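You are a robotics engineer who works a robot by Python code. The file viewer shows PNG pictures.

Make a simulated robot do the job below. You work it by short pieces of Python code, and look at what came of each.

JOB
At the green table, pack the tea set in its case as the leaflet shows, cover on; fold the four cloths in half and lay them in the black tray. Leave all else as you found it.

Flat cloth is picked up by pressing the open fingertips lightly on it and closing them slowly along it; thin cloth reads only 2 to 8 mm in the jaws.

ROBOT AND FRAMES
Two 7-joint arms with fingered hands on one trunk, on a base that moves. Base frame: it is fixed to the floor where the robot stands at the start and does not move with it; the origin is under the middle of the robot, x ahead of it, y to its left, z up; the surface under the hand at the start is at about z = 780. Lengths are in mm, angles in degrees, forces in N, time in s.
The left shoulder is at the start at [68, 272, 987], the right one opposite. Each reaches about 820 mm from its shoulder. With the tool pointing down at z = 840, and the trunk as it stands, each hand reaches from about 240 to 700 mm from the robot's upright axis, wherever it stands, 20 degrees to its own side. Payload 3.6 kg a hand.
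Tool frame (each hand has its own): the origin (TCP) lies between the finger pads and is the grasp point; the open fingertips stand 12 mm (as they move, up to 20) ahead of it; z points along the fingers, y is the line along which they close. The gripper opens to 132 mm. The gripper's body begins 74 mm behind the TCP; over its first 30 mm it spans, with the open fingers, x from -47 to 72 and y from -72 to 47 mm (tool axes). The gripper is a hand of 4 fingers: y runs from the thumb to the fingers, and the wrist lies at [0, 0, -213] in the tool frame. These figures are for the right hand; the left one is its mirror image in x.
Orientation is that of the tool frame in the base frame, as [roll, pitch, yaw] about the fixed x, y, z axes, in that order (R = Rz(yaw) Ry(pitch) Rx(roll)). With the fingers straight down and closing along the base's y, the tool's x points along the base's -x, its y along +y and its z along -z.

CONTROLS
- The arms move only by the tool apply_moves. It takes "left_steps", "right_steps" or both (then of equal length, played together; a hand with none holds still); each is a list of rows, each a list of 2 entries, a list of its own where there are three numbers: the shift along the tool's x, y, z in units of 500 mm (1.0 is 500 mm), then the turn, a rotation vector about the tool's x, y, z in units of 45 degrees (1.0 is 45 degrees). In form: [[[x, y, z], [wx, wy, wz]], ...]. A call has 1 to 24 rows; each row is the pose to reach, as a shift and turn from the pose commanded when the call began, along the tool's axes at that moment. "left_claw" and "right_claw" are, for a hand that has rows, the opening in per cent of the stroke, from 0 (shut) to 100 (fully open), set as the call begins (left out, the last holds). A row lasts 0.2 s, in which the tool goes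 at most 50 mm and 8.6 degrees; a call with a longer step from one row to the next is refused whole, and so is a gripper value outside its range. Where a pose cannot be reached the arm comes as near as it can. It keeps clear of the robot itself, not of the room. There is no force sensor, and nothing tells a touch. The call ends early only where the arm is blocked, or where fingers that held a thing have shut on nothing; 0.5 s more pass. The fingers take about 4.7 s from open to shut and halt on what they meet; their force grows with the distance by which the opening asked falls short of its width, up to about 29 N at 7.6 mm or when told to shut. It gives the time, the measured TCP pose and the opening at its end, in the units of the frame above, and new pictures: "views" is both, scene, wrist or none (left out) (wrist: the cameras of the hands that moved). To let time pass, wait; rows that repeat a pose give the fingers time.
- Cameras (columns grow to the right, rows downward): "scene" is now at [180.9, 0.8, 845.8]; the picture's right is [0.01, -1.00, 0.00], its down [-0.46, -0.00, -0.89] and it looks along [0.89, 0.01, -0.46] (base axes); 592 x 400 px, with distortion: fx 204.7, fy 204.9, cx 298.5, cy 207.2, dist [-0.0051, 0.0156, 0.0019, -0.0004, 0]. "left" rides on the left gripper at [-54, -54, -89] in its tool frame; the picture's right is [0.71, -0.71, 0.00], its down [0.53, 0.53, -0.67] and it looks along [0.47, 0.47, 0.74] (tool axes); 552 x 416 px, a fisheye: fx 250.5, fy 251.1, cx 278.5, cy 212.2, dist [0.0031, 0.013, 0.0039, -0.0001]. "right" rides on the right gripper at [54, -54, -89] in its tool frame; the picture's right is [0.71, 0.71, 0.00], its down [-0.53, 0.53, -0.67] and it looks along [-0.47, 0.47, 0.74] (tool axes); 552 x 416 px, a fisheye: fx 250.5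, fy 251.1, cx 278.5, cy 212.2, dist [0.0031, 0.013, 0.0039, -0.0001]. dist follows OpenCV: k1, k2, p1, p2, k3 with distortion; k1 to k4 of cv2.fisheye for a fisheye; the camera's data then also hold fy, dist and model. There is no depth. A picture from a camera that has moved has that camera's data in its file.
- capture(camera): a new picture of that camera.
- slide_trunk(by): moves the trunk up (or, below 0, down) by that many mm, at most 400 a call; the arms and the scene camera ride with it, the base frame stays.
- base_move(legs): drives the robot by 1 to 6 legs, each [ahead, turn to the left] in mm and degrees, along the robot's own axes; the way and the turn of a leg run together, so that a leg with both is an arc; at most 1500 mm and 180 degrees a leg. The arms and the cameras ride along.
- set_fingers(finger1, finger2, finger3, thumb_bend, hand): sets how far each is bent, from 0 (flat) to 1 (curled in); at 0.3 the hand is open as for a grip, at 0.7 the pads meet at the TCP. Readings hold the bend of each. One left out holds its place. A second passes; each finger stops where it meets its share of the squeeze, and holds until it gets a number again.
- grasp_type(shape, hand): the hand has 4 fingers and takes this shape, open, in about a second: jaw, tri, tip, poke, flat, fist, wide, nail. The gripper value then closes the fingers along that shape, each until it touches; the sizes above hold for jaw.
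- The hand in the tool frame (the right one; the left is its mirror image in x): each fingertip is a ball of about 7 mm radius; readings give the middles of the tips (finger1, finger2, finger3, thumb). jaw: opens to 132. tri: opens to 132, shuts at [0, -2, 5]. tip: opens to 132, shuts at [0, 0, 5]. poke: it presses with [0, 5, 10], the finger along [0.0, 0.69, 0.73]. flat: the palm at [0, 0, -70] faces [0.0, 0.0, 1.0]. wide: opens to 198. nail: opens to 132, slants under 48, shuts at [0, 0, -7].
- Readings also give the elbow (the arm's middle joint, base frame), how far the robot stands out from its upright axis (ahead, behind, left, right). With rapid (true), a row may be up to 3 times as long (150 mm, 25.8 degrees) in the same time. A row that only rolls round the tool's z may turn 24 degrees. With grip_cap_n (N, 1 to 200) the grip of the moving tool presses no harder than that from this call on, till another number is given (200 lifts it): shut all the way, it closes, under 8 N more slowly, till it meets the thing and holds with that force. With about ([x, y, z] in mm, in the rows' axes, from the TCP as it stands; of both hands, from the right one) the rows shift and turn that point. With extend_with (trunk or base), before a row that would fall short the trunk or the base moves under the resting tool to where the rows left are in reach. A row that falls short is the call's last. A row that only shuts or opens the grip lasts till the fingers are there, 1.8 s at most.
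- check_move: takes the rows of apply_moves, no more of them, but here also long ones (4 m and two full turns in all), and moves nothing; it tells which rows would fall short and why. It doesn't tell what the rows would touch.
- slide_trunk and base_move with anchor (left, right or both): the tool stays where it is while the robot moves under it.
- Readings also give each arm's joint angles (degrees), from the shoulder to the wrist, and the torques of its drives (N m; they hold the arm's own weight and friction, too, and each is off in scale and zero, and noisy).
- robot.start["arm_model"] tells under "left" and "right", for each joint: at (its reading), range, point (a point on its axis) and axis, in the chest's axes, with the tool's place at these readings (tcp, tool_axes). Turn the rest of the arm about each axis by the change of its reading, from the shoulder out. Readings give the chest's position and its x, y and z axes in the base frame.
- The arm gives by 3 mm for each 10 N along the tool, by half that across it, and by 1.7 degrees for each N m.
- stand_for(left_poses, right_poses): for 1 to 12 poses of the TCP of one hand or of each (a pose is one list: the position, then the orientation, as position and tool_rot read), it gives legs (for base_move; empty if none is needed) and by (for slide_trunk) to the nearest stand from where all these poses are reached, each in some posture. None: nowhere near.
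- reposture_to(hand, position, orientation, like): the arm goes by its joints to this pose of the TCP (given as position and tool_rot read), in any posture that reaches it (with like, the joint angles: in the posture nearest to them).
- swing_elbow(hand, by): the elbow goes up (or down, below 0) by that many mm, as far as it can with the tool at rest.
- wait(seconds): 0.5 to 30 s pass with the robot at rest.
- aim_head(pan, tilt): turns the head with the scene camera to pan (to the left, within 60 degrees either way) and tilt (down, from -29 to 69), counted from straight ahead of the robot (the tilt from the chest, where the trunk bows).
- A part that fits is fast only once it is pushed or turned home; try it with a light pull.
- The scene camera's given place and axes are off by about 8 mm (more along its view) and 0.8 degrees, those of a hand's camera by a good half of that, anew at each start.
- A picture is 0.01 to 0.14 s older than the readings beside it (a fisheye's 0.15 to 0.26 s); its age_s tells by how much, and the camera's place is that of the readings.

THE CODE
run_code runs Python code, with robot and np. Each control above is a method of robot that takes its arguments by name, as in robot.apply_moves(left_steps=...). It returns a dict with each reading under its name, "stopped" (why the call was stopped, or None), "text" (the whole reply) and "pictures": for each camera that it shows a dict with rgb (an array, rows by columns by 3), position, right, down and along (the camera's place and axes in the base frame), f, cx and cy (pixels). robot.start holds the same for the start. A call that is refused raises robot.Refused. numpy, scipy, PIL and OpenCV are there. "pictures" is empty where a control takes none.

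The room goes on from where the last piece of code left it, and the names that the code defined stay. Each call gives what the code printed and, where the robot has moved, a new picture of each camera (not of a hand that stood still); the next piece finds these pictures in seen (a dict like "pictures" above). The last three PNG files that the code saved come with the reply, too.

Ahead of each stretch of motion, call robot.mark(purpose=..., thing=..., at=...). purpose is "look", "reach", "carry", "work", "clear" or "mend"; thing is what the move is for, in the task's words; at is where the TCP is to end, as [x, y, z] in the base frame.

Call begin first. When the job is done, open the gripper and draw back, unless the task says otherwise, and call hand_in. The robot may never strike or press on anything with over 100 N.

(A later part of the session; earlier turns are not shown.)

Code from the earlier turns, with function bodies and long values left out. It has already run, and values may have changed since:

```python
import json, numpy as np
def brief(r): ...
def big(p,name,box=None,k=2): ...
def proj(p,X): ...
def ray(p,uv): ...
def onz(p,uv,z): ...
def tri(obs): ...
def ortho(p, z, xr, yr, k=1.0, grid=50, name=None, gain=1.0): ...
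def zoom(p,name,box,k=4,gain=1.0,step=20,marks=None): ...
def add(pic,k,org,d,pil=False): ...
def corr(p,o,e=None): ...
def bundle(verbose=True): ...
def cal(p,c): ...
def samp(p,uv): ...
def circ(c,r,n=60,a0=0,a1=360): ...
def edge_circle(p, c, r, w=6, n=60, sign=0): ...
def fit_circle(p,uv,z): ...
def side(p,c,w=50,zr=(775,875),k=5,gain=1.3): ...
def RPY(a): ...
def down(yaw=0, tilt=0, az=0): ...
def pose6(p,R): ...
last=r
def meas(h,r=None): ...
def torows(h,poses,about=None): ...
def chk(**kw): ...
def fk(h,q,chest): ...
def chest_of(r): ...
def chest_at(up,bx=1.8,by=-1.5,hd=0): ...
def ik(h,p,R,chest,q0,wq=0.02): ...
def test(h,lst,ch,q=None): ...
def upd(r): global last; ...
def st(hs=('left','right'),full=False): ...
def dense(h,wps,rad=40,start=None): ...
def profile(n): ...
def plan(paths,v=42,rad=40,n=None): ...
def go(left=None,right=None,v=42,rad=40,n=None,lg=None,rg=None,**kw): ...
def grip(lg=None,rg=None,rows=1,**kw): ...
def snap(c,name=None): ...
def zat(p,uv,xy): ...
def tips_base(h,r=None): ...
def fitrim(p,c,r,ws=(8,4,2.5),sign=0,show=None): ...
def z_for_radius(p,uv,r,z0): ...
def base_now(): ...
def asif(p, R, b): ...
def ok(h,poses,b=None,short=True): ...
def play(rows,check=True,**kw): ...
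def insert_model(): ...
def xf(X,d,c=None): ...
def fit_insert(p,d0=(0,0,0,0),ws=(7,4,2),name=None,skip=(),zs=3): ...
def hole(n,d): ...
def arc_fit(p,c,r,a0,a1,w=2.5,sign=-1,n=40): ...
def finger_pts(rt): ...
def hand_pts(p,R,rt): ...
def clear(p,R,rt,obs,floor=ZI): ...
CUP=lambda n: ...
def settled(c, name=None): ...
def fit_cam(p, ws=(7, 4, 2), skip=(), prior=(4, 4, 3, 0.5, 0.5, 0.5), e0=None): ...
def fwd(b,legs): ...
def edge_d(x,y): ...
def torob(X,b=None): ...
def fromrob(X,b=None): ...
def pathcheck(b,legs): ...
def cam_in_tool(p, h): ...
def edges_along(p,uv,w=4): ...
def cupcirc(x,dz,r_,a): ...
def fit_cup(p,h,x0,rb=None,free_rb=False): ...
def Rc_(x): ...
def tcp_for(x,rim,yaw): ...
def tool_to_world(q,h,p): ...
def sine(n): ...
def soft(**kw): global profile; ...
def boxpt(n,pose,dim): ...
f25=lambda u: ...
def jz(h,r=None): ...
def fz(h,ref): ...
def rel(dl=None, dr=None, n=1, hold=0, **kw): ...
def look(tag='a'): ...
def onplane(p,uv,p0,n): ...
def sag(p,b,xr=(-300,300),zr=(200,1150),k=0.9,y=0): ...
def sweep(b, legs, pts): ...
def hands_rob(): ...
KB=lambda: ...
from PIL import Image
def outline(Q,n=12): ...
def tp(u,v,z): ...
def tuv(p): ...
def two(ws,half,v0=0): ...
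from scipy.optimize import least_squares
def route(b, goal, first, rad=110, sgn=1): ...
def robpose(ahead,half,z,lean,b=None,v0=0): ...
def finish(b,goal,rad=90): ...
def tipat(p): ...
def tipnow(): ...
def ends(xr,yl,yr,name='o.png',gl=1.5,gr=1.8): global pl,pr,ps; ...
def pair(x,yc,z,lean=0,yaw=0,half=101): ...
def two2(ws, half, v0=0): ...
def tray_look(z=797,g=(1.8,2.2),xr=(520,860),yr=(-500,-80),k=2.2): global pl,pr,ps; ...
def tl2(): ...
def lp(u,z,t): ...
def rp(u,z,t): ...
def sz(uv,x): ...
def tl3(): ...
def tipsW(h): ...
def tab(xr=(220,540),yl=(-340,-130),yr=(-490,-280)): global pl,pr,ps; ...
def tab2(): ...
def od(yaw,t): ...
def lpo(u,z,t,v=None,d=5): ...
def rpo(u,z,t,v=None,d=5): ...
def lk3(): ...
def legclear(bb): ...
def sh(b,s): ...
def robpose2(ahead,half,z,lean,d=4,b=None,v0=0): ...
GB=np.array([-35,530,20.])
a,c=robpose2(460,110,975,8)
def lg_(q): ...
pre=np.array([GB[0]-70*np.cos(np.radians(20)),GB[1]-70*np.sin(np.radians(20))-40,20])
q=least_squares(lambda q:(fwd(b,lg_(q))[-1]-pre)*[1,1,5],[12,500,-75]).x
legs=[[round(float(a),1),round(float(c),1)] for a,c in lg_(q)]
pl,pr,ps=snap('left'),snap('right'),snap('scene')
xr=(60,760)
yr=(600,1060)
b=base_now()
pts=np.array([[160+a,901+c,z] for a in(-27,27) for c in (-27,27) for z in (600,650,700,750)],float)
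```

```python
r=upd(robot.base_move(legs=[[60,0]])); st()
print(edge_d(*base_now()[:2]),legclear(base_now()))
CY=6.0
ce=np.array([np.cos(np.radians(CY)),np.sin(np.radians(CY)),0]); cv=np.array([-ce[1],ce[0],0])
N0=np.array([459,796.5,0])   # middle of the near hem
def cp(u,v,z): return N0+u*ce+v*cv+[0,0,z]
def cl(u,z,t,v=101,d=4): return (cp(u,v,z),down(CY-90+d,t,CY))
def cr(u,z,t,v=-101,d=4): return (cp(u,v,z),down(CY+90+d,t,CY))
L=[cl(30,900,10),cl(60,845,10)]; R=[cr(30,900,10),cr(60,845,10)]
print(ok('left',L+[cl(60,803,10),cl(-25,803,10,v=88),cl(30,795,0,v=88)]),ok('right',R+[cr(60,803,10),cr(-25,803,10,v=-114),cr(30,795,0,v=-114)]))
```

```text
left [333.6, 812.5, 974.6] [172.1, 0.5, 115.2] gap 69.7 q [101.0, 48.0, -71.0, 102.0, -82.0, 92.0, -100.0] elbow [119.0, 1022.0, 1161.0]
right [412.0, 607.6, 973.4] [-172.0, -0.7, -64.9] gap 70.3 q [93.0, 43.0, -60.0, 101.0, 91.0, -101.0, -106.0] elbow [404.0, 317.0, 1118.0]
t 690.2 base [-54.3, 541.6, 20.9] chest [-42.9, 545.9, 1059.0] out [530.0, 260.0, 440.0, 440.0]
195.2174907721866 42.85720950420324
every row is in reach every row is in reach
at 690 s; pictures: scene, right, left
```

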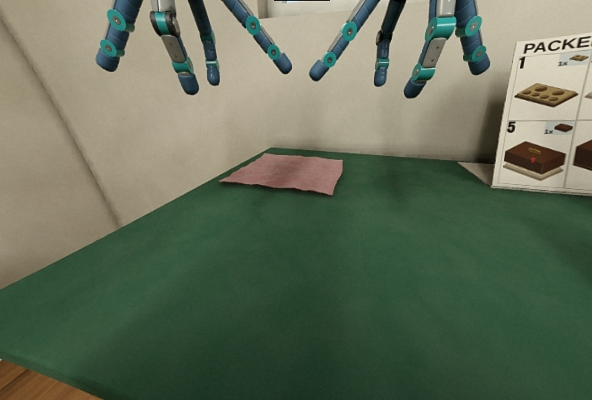

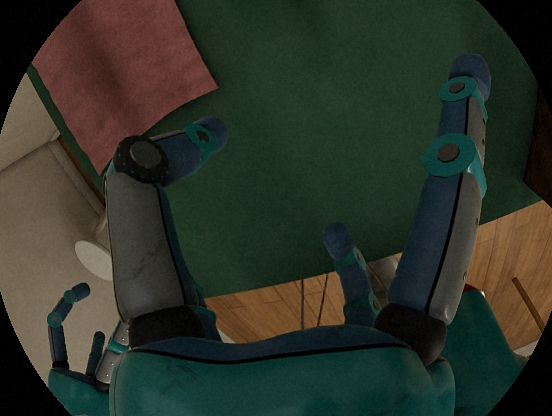

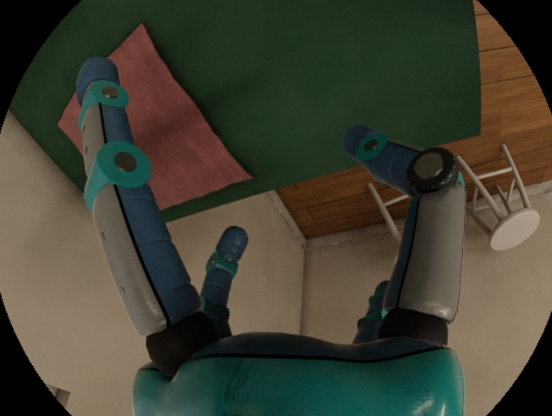

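```python
robot.mark(purpose="reach",thing="pink cloth",at=cp(60,101,803).tolist())
r=soft(left=[cl(40,880,10),cl(60,840,10),cl(60,813,10)],right=[cr(40,880,10),cr(60,840,10),cr(60,813,10)],v=36,rad=25)
ref=last; st(full=True); print(tipsW('left'),tipsW('right'))
def pk(xr=(340,720),yl=(780,990),yr=(600,810),k=2.4):
    global pl,pr,ps
    pl,pr,ps=snap('left'),snap('right'),snap('scene')
    a=ortho(pl,788,xr,yl,k=k,gain=1.5); c=ortho(pr,788,xr,yr,k=k,gain=1.8)
    Image.fromarray(np.hstack([a,c])).save('o.png')
    ortho(ps,788,xr,(600,990),k=k,gain=1.2,name='s.png')
    zoom(ps,'z.png',(150,100,420,260),6,1.5)
pk()
```

```text
left [507.8, 904.0, 813.8] [170.0, 0.9, 100.1] gap 69.7 q [88.0, 24.0, -77.0, 41.0, -92.0, 75.0, -156.0] elbow [184.0, 937.0, 1054.0]
   tips [[-96.8, 0.0, -9.1], [0.0, 42.2, 4.8], [96.6, -0.2, -9.7], [0.1, -42.2, 5.4]] bend [0.05, 0.49, 0.05, 0.49] tau [17.41, 4.75, 3.78, -0.03, 0.03, -0.07, 0.05]
right [528.9, 702.5, 812.8] [-169.9, -0.8, -80.2] gap 70.3 q [87.0, 18.0, -70.0, 53.0, 73.0, -84.0, -117.0] elbow [376.0, 433.0, 1039.0]
   tips [[94.4, -0.1, -8.0], [0.2, 41.8, 5.2], [-92.3, -0.3, -6.1], [-0.2, -41.7, 6.4]] bend [0.06, 0.49, 0.09, 0.49] tau [15.94, 4.47, 4.97, 0.68, -0.07, 0.07, 0.04]
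t 693.6 base [-54.4, 541.6, 20.9] chest [-43.1, 545.9, 1059.0] out [720.0, 260.0, 360.0, 350.0]
[[523.2, 808.6, 824.3], [549.5, 911.5, 816.4], [489.0, 998.9, 821.8], [467.8, 896.8, 801.2]] [[543.7, 609.4, 822.0], [489.3, 695.3, 800.4], [512.4, 793.4, 817.6], [570.4, 709.9, 813.8]]
at 694 s; pictures: scene, right, left, o.png, s.png, z.png
```

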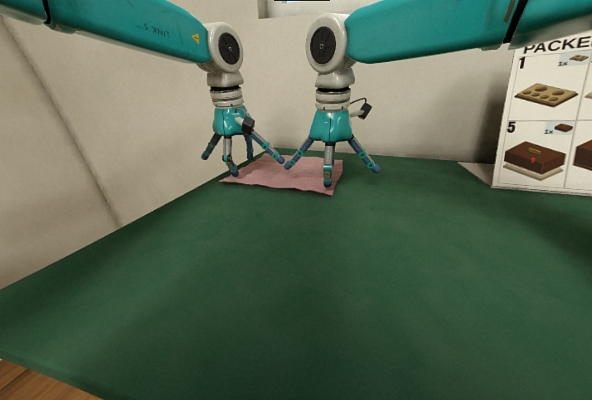

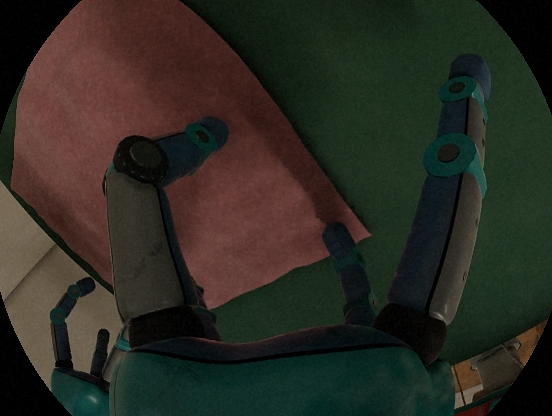

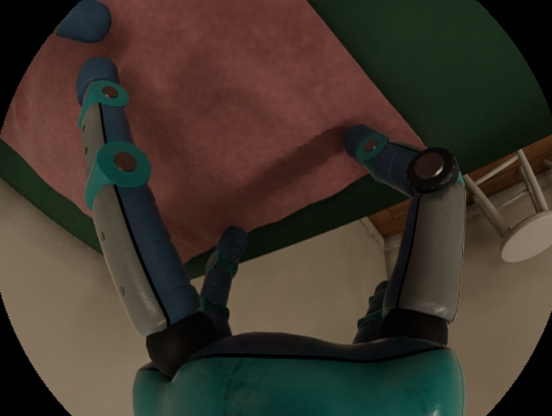

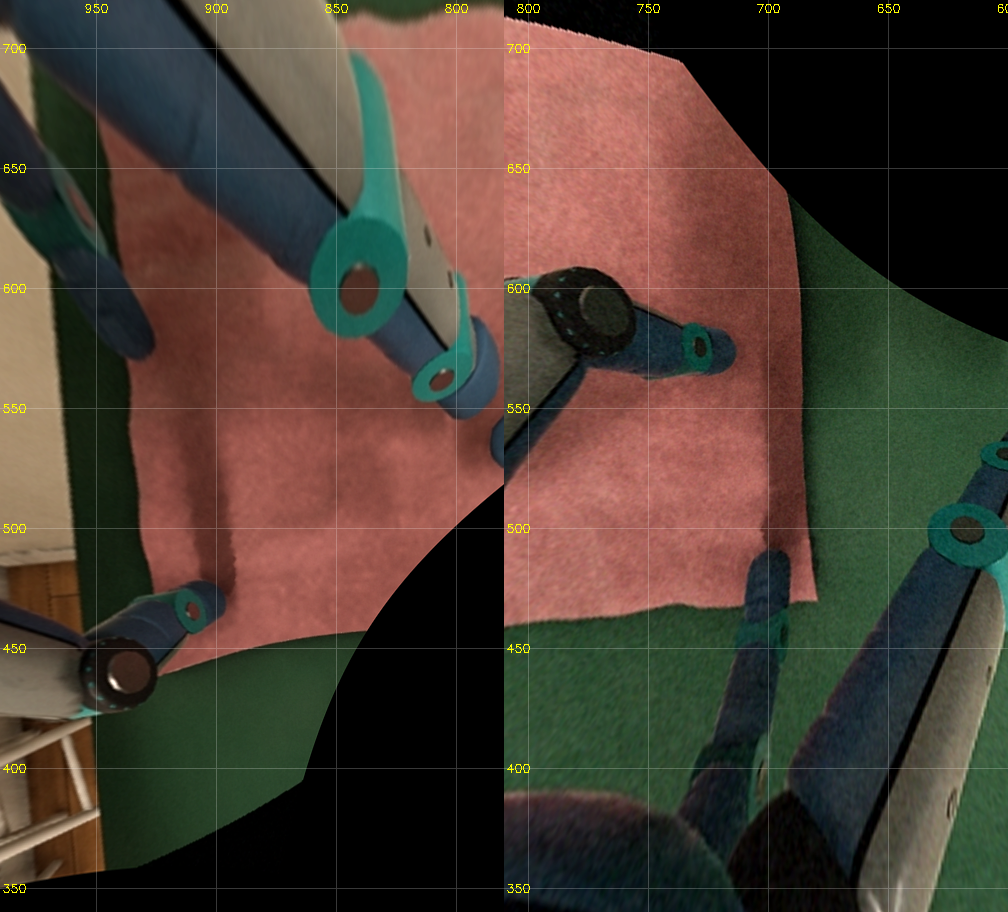

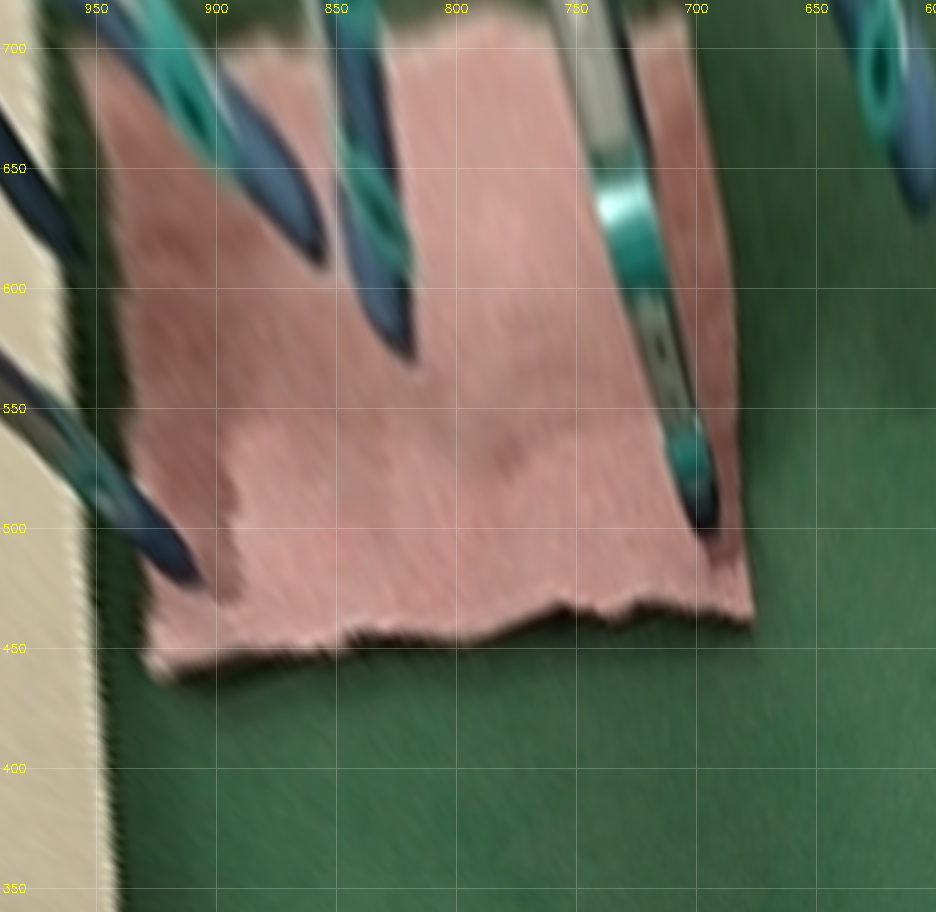

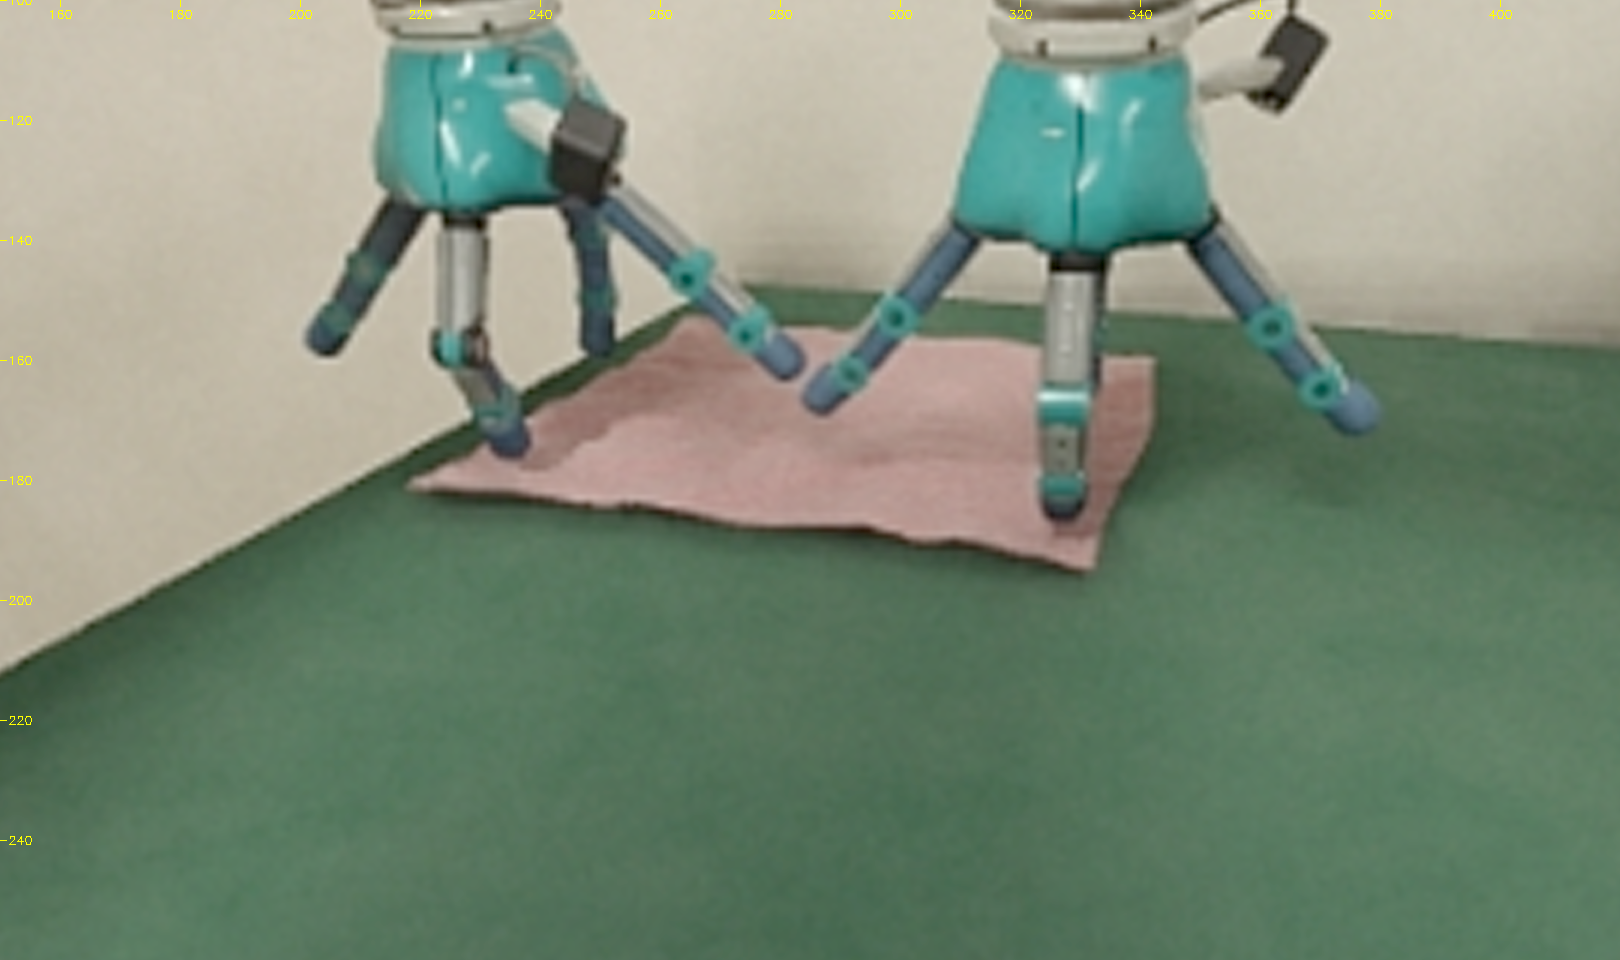

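```python
r=rel(dl=(-1,4,-12.2),dr=(-1,5,-11.2),n=3)
print(fz('left',ref),fz('right',ref)); print(tipsW('left'),tipsW('right')); st(full=True)
```

```text
1.9 3.2
[[521.3, 811.5, 813.8], [547.6, 914.4, 805.9], [487.1, 1001.8, 811.3], [467.1, 899.5, 790.9]] [[542.5, 613.1, 812.8], [489.0, 700.0, 791.5], [511.0, 797.1, 808.0], [569.1, 713.7, 804.3]]
left [505.9, 906.9, 803.3] [170.0, 0.9, 100.1] gap 69.4 q [87.0, 24.0, -77.0, 41.0, -93.0, 74.0, -156.0] elbow [183.0, 939.0, 1048.0]
   tips [[-96.8, 0.0, -9.1], [0.0, 42.2, 4.8], [96.6, -0.2, -9.7], [-0.3, -41.1, 5.4]] bend [0.05, 0.49, 0.05, 0.49] tau [16.1, 5.06, 3.39, -0.32, -0.03, 0.11, -0.03]
right [527.6, 706.2, 803.4] [-170.0, -0.9, -80.1] gap 69.8 q [86.0, 16.0, -70.0, 51.0, 73.0, -83.0, -118.0] elbow [373.0, 439.0, 1034.0]
   tips [[94.4, -0.1, -8.0], [-0.7, 40.6, 4.9], [-92.3, -0.3, -6.1], [-0.2, -41.7, 6.4]] bend [0.06, 0.49, 0.09, 0.49] tau [14.12, 3.69, 4.48, 0.95, 0.12, 0.45, 0.14]
t 694.6 base [-54.4, 541.6, 20.9] chest [-43.4, 545.4, 1059.1] out [720.0, 260.0, 360.0, 340.0]
at 695 s; pictures: scene, right, left
```

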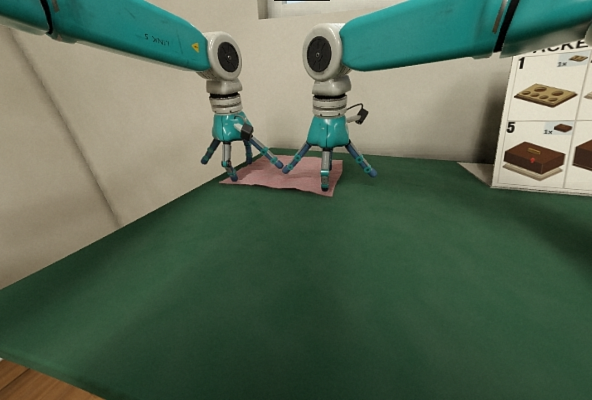

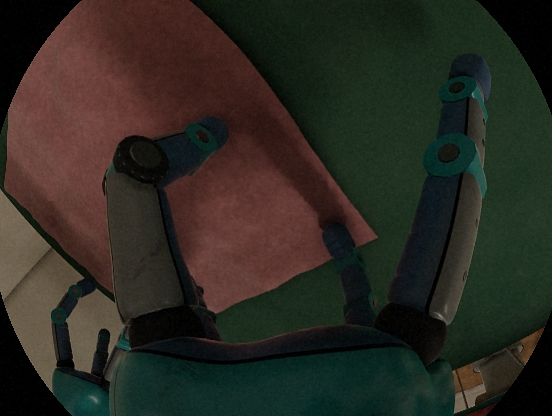

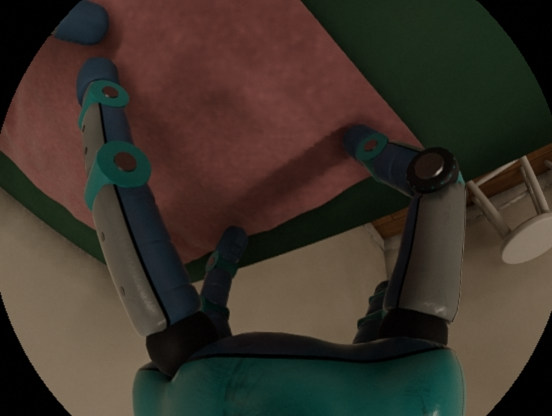

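```python
d=np.array([-93,-22,0.])
robot.mark(purpose="work",thing="pink cloth",at=(meas('left')[0]+d).tolist())
r=rel(dl=d+[0,0,-1.2],dr=d+[0,0,-0.8],n=9)
print(fz('left',ref),fz('right',ref)); print(tipsW('left'),tipsW('right')); st(full=True)
pk(xr=(300,680),yl=(760,970),yr=(580,790))
```

```text
7.2 8.3
[[429.6, 790.8, 813.5], [455.8, 893.7, 805.9], [395.1, 981.1, 811.4], [374.6, 879.0, 790.8]] [[450.9, 592.0, 813.1], [397.8, 679.2, 791.9], [420.3, 776.2, 808.7], [478.0, 692.4, 804.9]]
left [414.1, 886.2, 803.2] [169.9, 0.8, 100.2] gap 70.5 q [84.0, 42.0, -79.0, 83.0, -98.0, 73.0, -132.0] elbow [129.0, 1026.0, 1061.0]
   tips [[-96.8, 0.0, -9.1], [0.0, 42.2, 4.8], [96.6, -0.2, -9.7], [0.1, -41.7, 5.2]] bend [0.05, 0.49, 0.05, 0.48] tau [12.54, 3.14, 3.52, 0.87, 0.66, 0.58, 0.08]
right [436.5, 685.2, 803.9] [-169.9, -0.8, -80.4] gap 69.5 q [83.0, 25.0, -72.0, 82.0, 71.0, -88.0, -95.0] elbow [390.0, 393.0, 1029.0]
   tips [[94.4, -0.1, -8.0], [-0.7, 40.6, 4.9], [-92.3, -0.3, -6.1], [-0.2, -41.7, 6.4]] bend [0.06, 0.49, 0.09, 0.49] tau [11.32, 1.33, 4.3, 1.27, 0.98, -0.2, -0.01]
t 696.8 base [-54.3, 541.6, 20.9] chest [-43.0, 545.5, 1059.5] out [620.0, 260.0, 460.0, 360.0]
at 697 s; pictures: scene, right, left, o.png, s.png, z.png
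```

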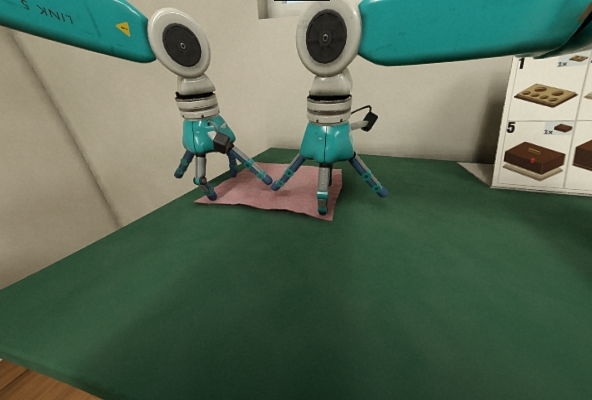

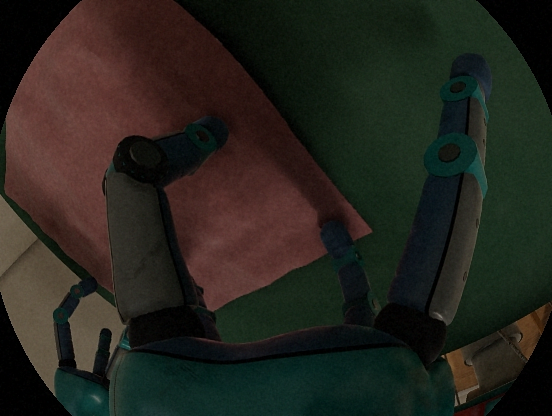

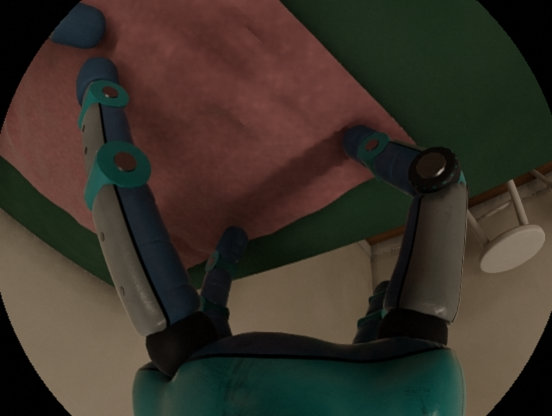

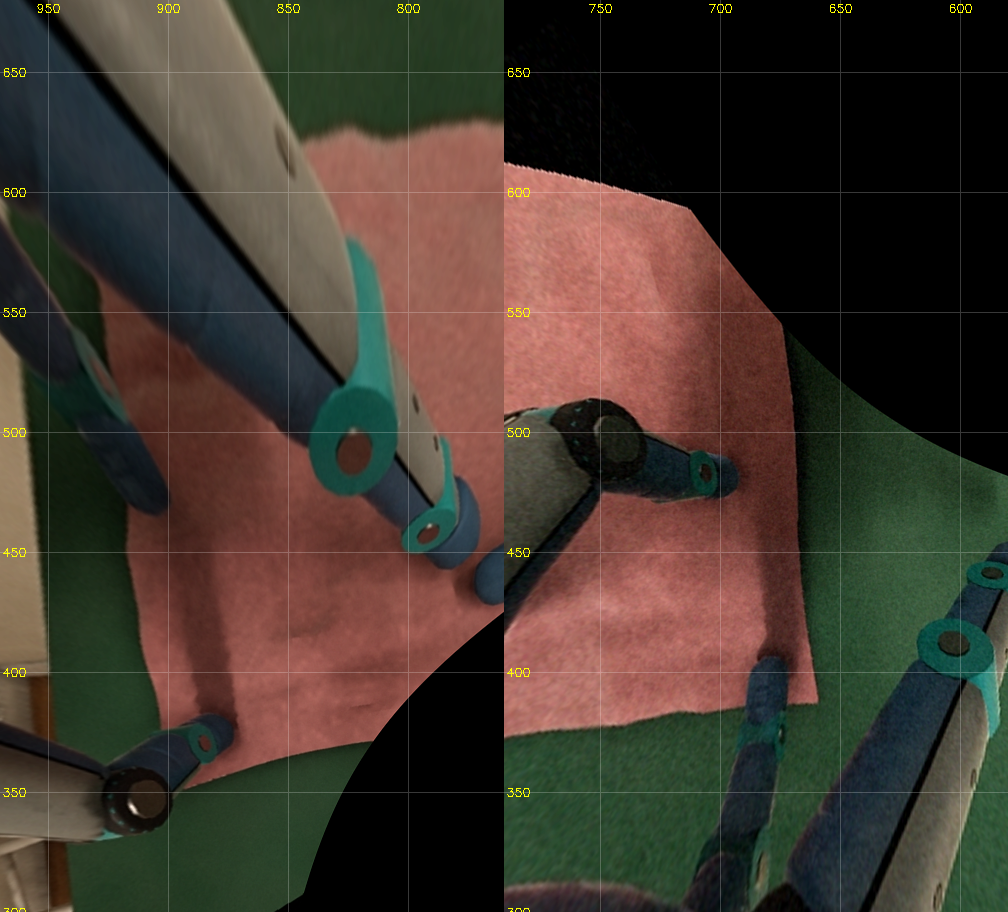

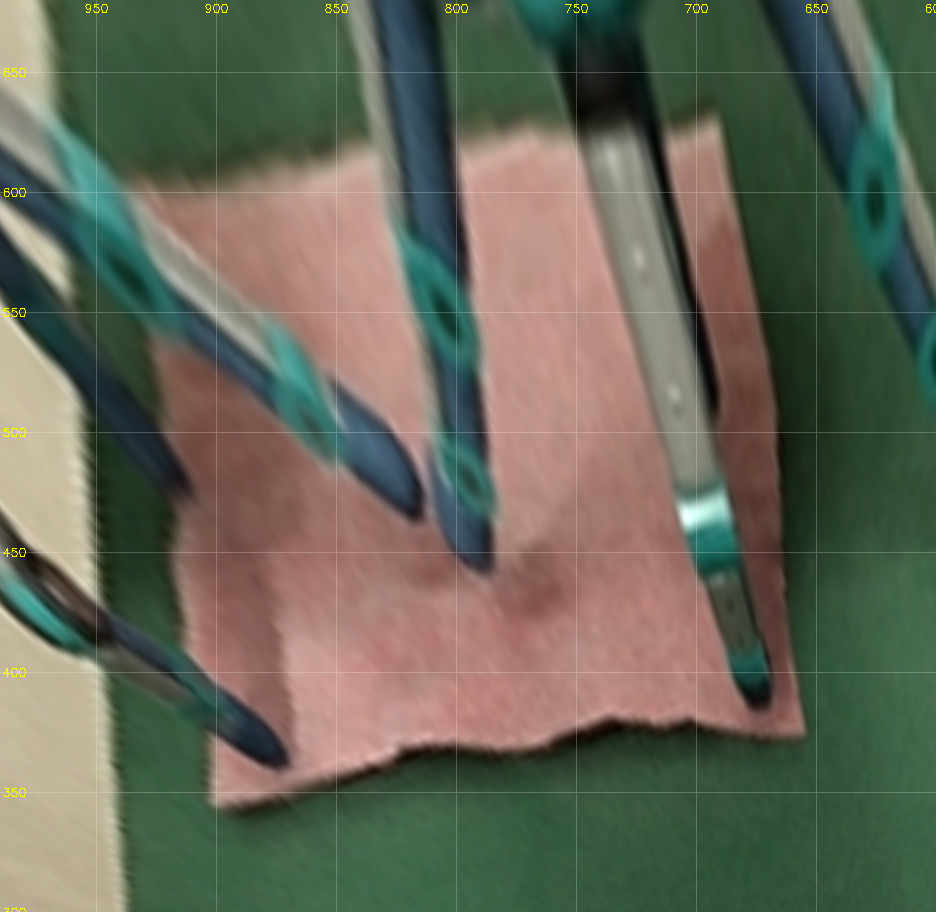

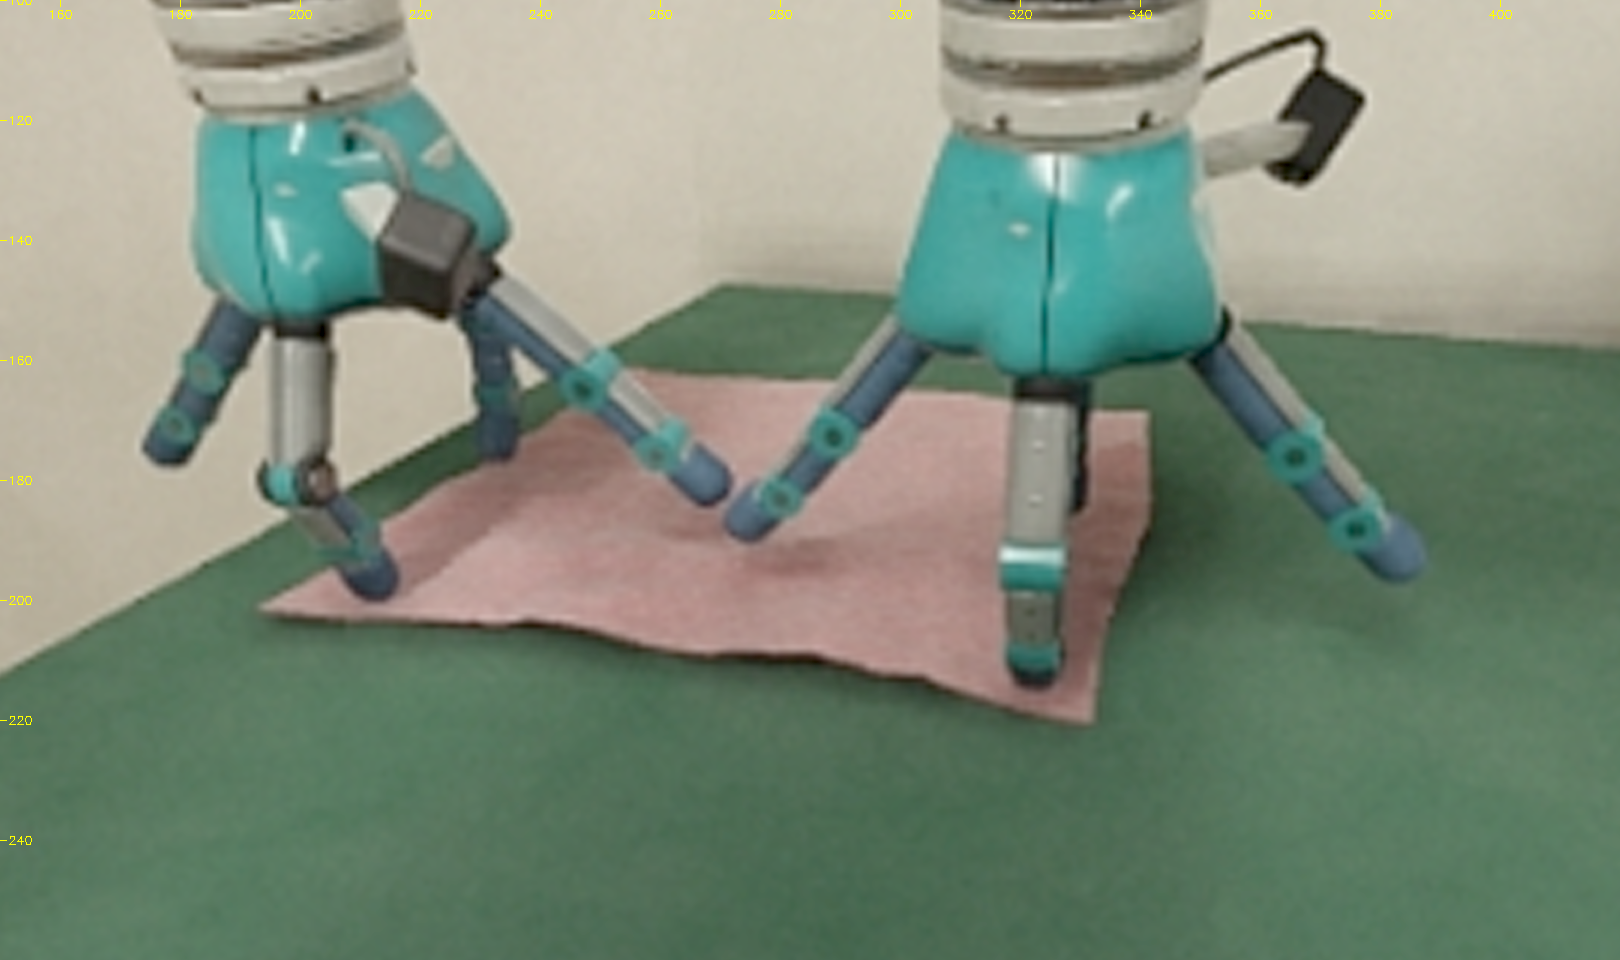

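```python
pL=meas('left')[0]; pR=meas('right')[0]
CY=8.
RL1=down(CY-90+4,0,0); RR1=down(CY+90+4,0,0)
TL=np.array([467,895,0.]); TR=np.array([498,696,0.])
robot.mark(purpose="reach",thing="pink cloth",at=[467,895,795])
L=[(pL+[0,0,20],meas('left')[1]),(TL+[-15,-2,828],down(CY-90+4,3,CY)),(TL+[0,0,818],RL1)]
R=[(pR+[0,0,20],meas('right')[1]),(TR+[-15,-2,828],down(CY+90+4,3,CY)),(TR+[0,0,818],RR1)]
a,b=ok('left',L+[(TL+[0,0,792],RL1)]),ok('right',R+[(TR+[0,0,792],RR1)]); print(a,b)
if 'short' not in a+b:
    r=soft(left=L,right=R,v=22,rad=12)
    st(full=True); print(tipsW('left'),tipsW('right'))
    pk(xr=(300,680),yl=(760,970),yr=(580,790))
```

```text
every row is in reach every row is in reach
left [465.9, 893.9, 815.6] [-180.0, 0.0, 101.9] gap 69.8 q [89.0, 25.0, -78.0, 45.0, -88.0, 84.0, -152.0] elbow [181.0, 944.0, 1059.0]
   tips [[-96.8, 0.0, -9.1], [0.0, 42.2, 4.8], [96.6, -0.2, -9.7], [0.7, -42.1, 5.7]] bend [0.05, 0.49, 0.05, 0.49] tau [17.46, 4.82, 3.73, -0.08, -0.04, -0.07, 0.11]
right [496.0, 696.6, 814.7] [179.7, 0.0, -77.7] gap 70.6 q [86.0, 18.0, -68.0, 52.0, 81.0, -89.0, -121.0] elbow [376.0, 432.0, 1038.0]
   tips [[94.4, -0.1, -8.0], [-0.6, 41.8, 5.5], [-92.3, -0.3, -6.1], [-0.2, -41.7, 6.4]] bend [0.06, 0.48, 0.09, 0.49] tau [16.05, 4.78, 4.83, 0.91, -0.04, 0.01, 0.09]
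t 698.5 base [-54.4, 541.6, 20.9] chest [-43.1, 546.3, 1059.5] out [680.0, 260.0, 360.0, 350.0]
[[485.9, 799.2, 824.7], [507.2, 902.6, 810.8], [445.8, 988.4, 825.3], [424.6, 885.9, 809.9]] [[516.2, 604.4, 822.7], [455.0, 688.3, 809.4], [476.7, 786.9, 820.8], [536.7, 705.7, 808.1]]
at 698 s; pictures: scene, right, left, o.png, s.png, z.png
```

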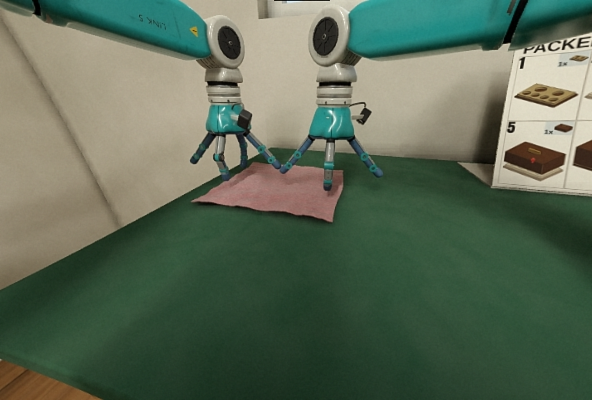

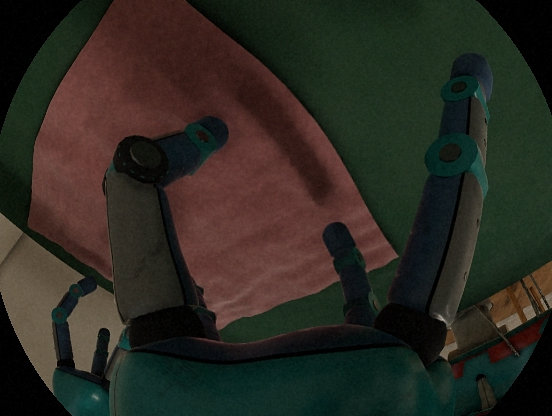

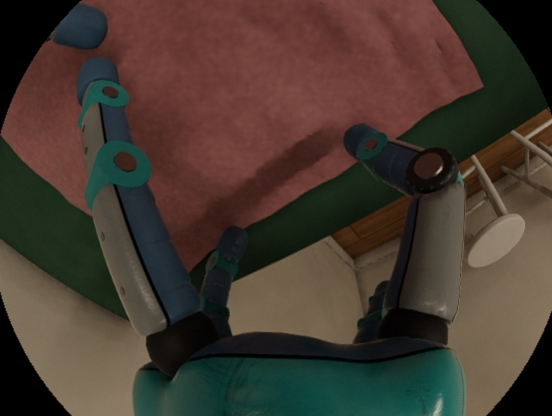

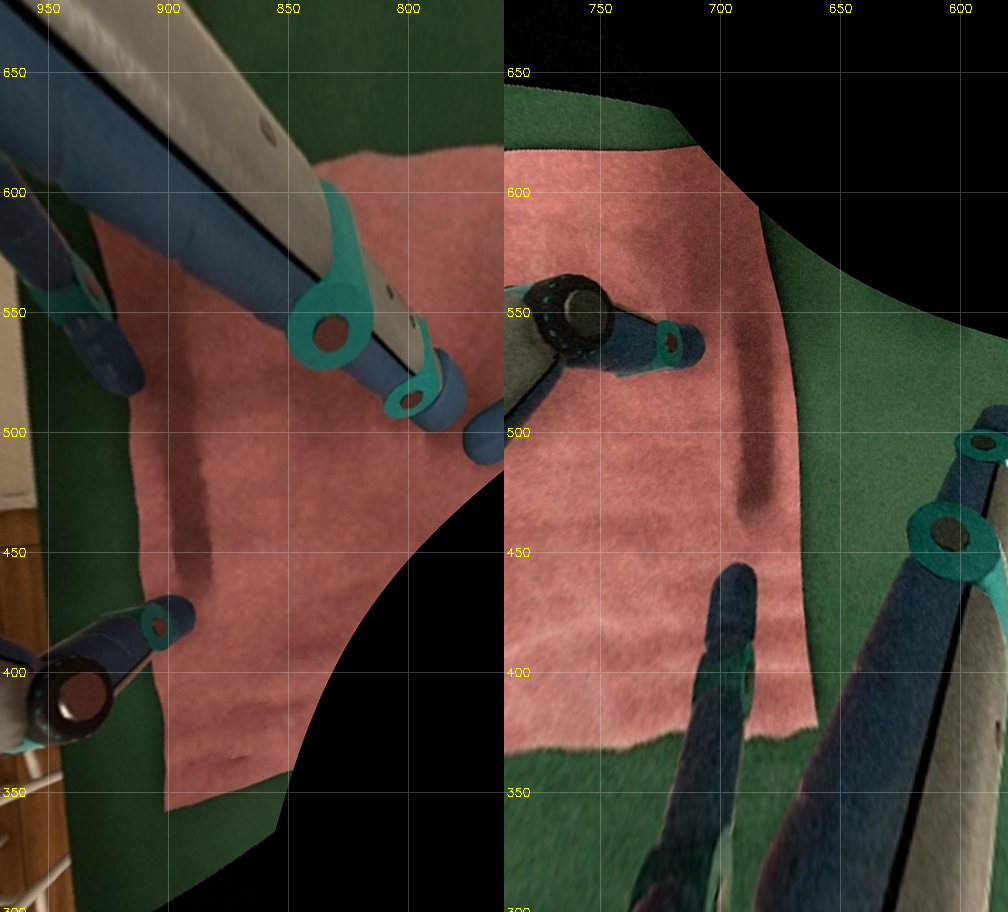

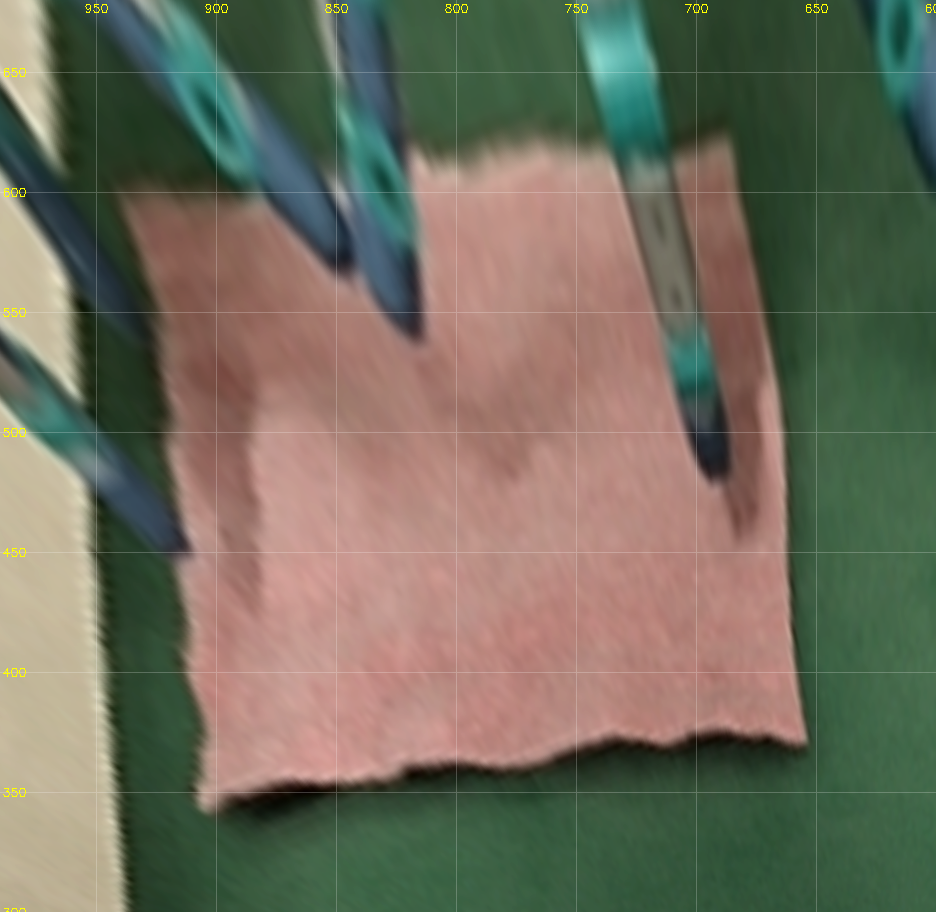

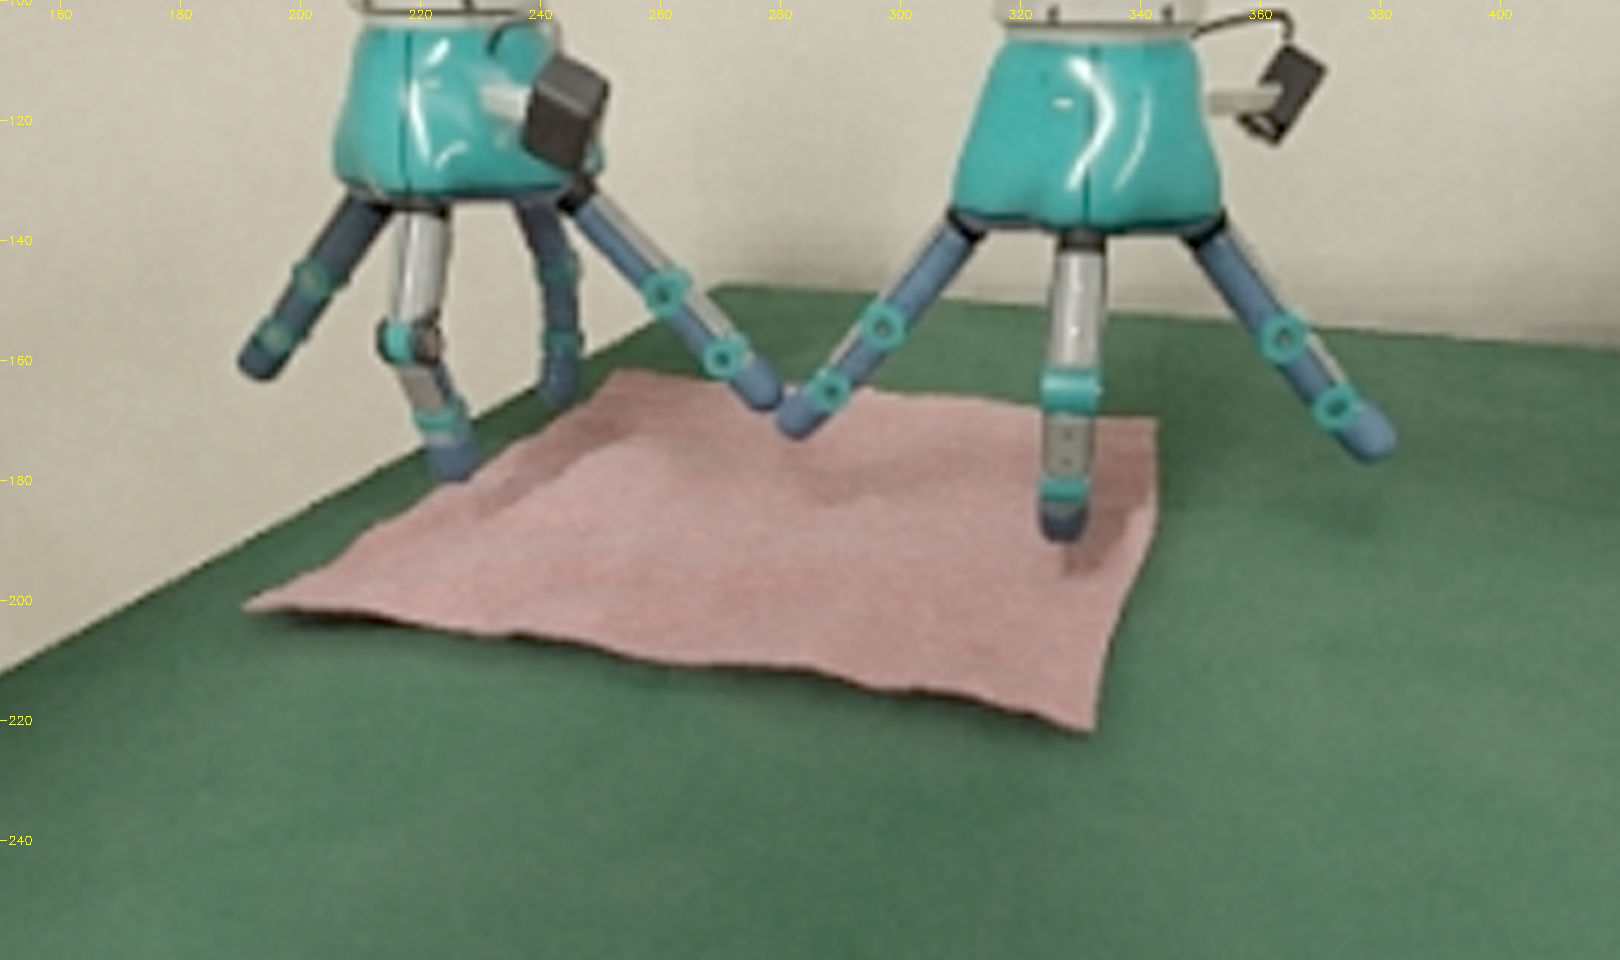

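```python
TL=np.array([463,891,0.]); TR=np.array([490,691,0.])
r=soft(left=[(TL+[0,0,805],RL1)],right=[(TR+[0,0,805],RR1)],v=12)
ref=last
pL=meas('left')[0]; pR=meas('right')[0]
r=rel(dl=TL+[0,0,794.6]-pL,dr=TR+[0,0,795.2]-pR,n=3)
st(full=True); print(fz('left',ref),fz('right',ref)); print(tipsW('left'),tipsW('right'))
pk(xr=(300,680),yl=(760,970),yr=(580,790))
```

```text
left [463.2, 891.3, 796.3] [179.8, -0.1, 102.0] gap 70.1 q [87.0, 25.0, -78.0, 46.0, -89.0, 82.0, -151.0] elbow [180.0, 945.0, 1049.0]
   tips [[-96.8, 0.0, -9.1], [0.0, 42.2, 4.8], [96.6, -0.2, -9.7], [0.7, -42.1, 5.7]] bend [0.05, 0.49, 0.05, 0.49] tau [15.99, 4.01, 3.65, 0.39, 0.28, -0.01, 0.04]
right [489.4, 691.1, 797.0] [-179.9, 0.1, -78.2] gap 70.5 q [84.0, 19.0, -68.0, 56.0, 80.0, -88.0, -118.0] elbow [379.0, 423.0, 1026.0]
   tips [[94.4, -0.1, -8.0], [0.3, 41.4, 4.1], [-92.3, -0.3, -6.1], [-0.2, -41.7, 6.4]] bend [0.06, 0.49, 0.09, 0.49] tau [14.06, 3.24, 4.5, 0.5, 0.02, 0.17, 0.03]
t 701.0 base [-54.4, 541.6, 20.9] chest [-43.6, 545.8, 1059.7] out [680.0, 260.0, 360.0, 350.0]
3.3 2.7
[[483.3, 796.6, 805.2], [504.5, 900.1, 791.6], [442.9, 985.7, 806.2], [421.9, 883.2, 790.5]] [[508.8, 598.7, 804.8], [448.9, 682.3, 792.8], [470.8, 781.5, 803.3], [530.2, 699.8, 790.7]]
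at 701 s; pictures: scene, right, left, o.png, s.png, z.png
```

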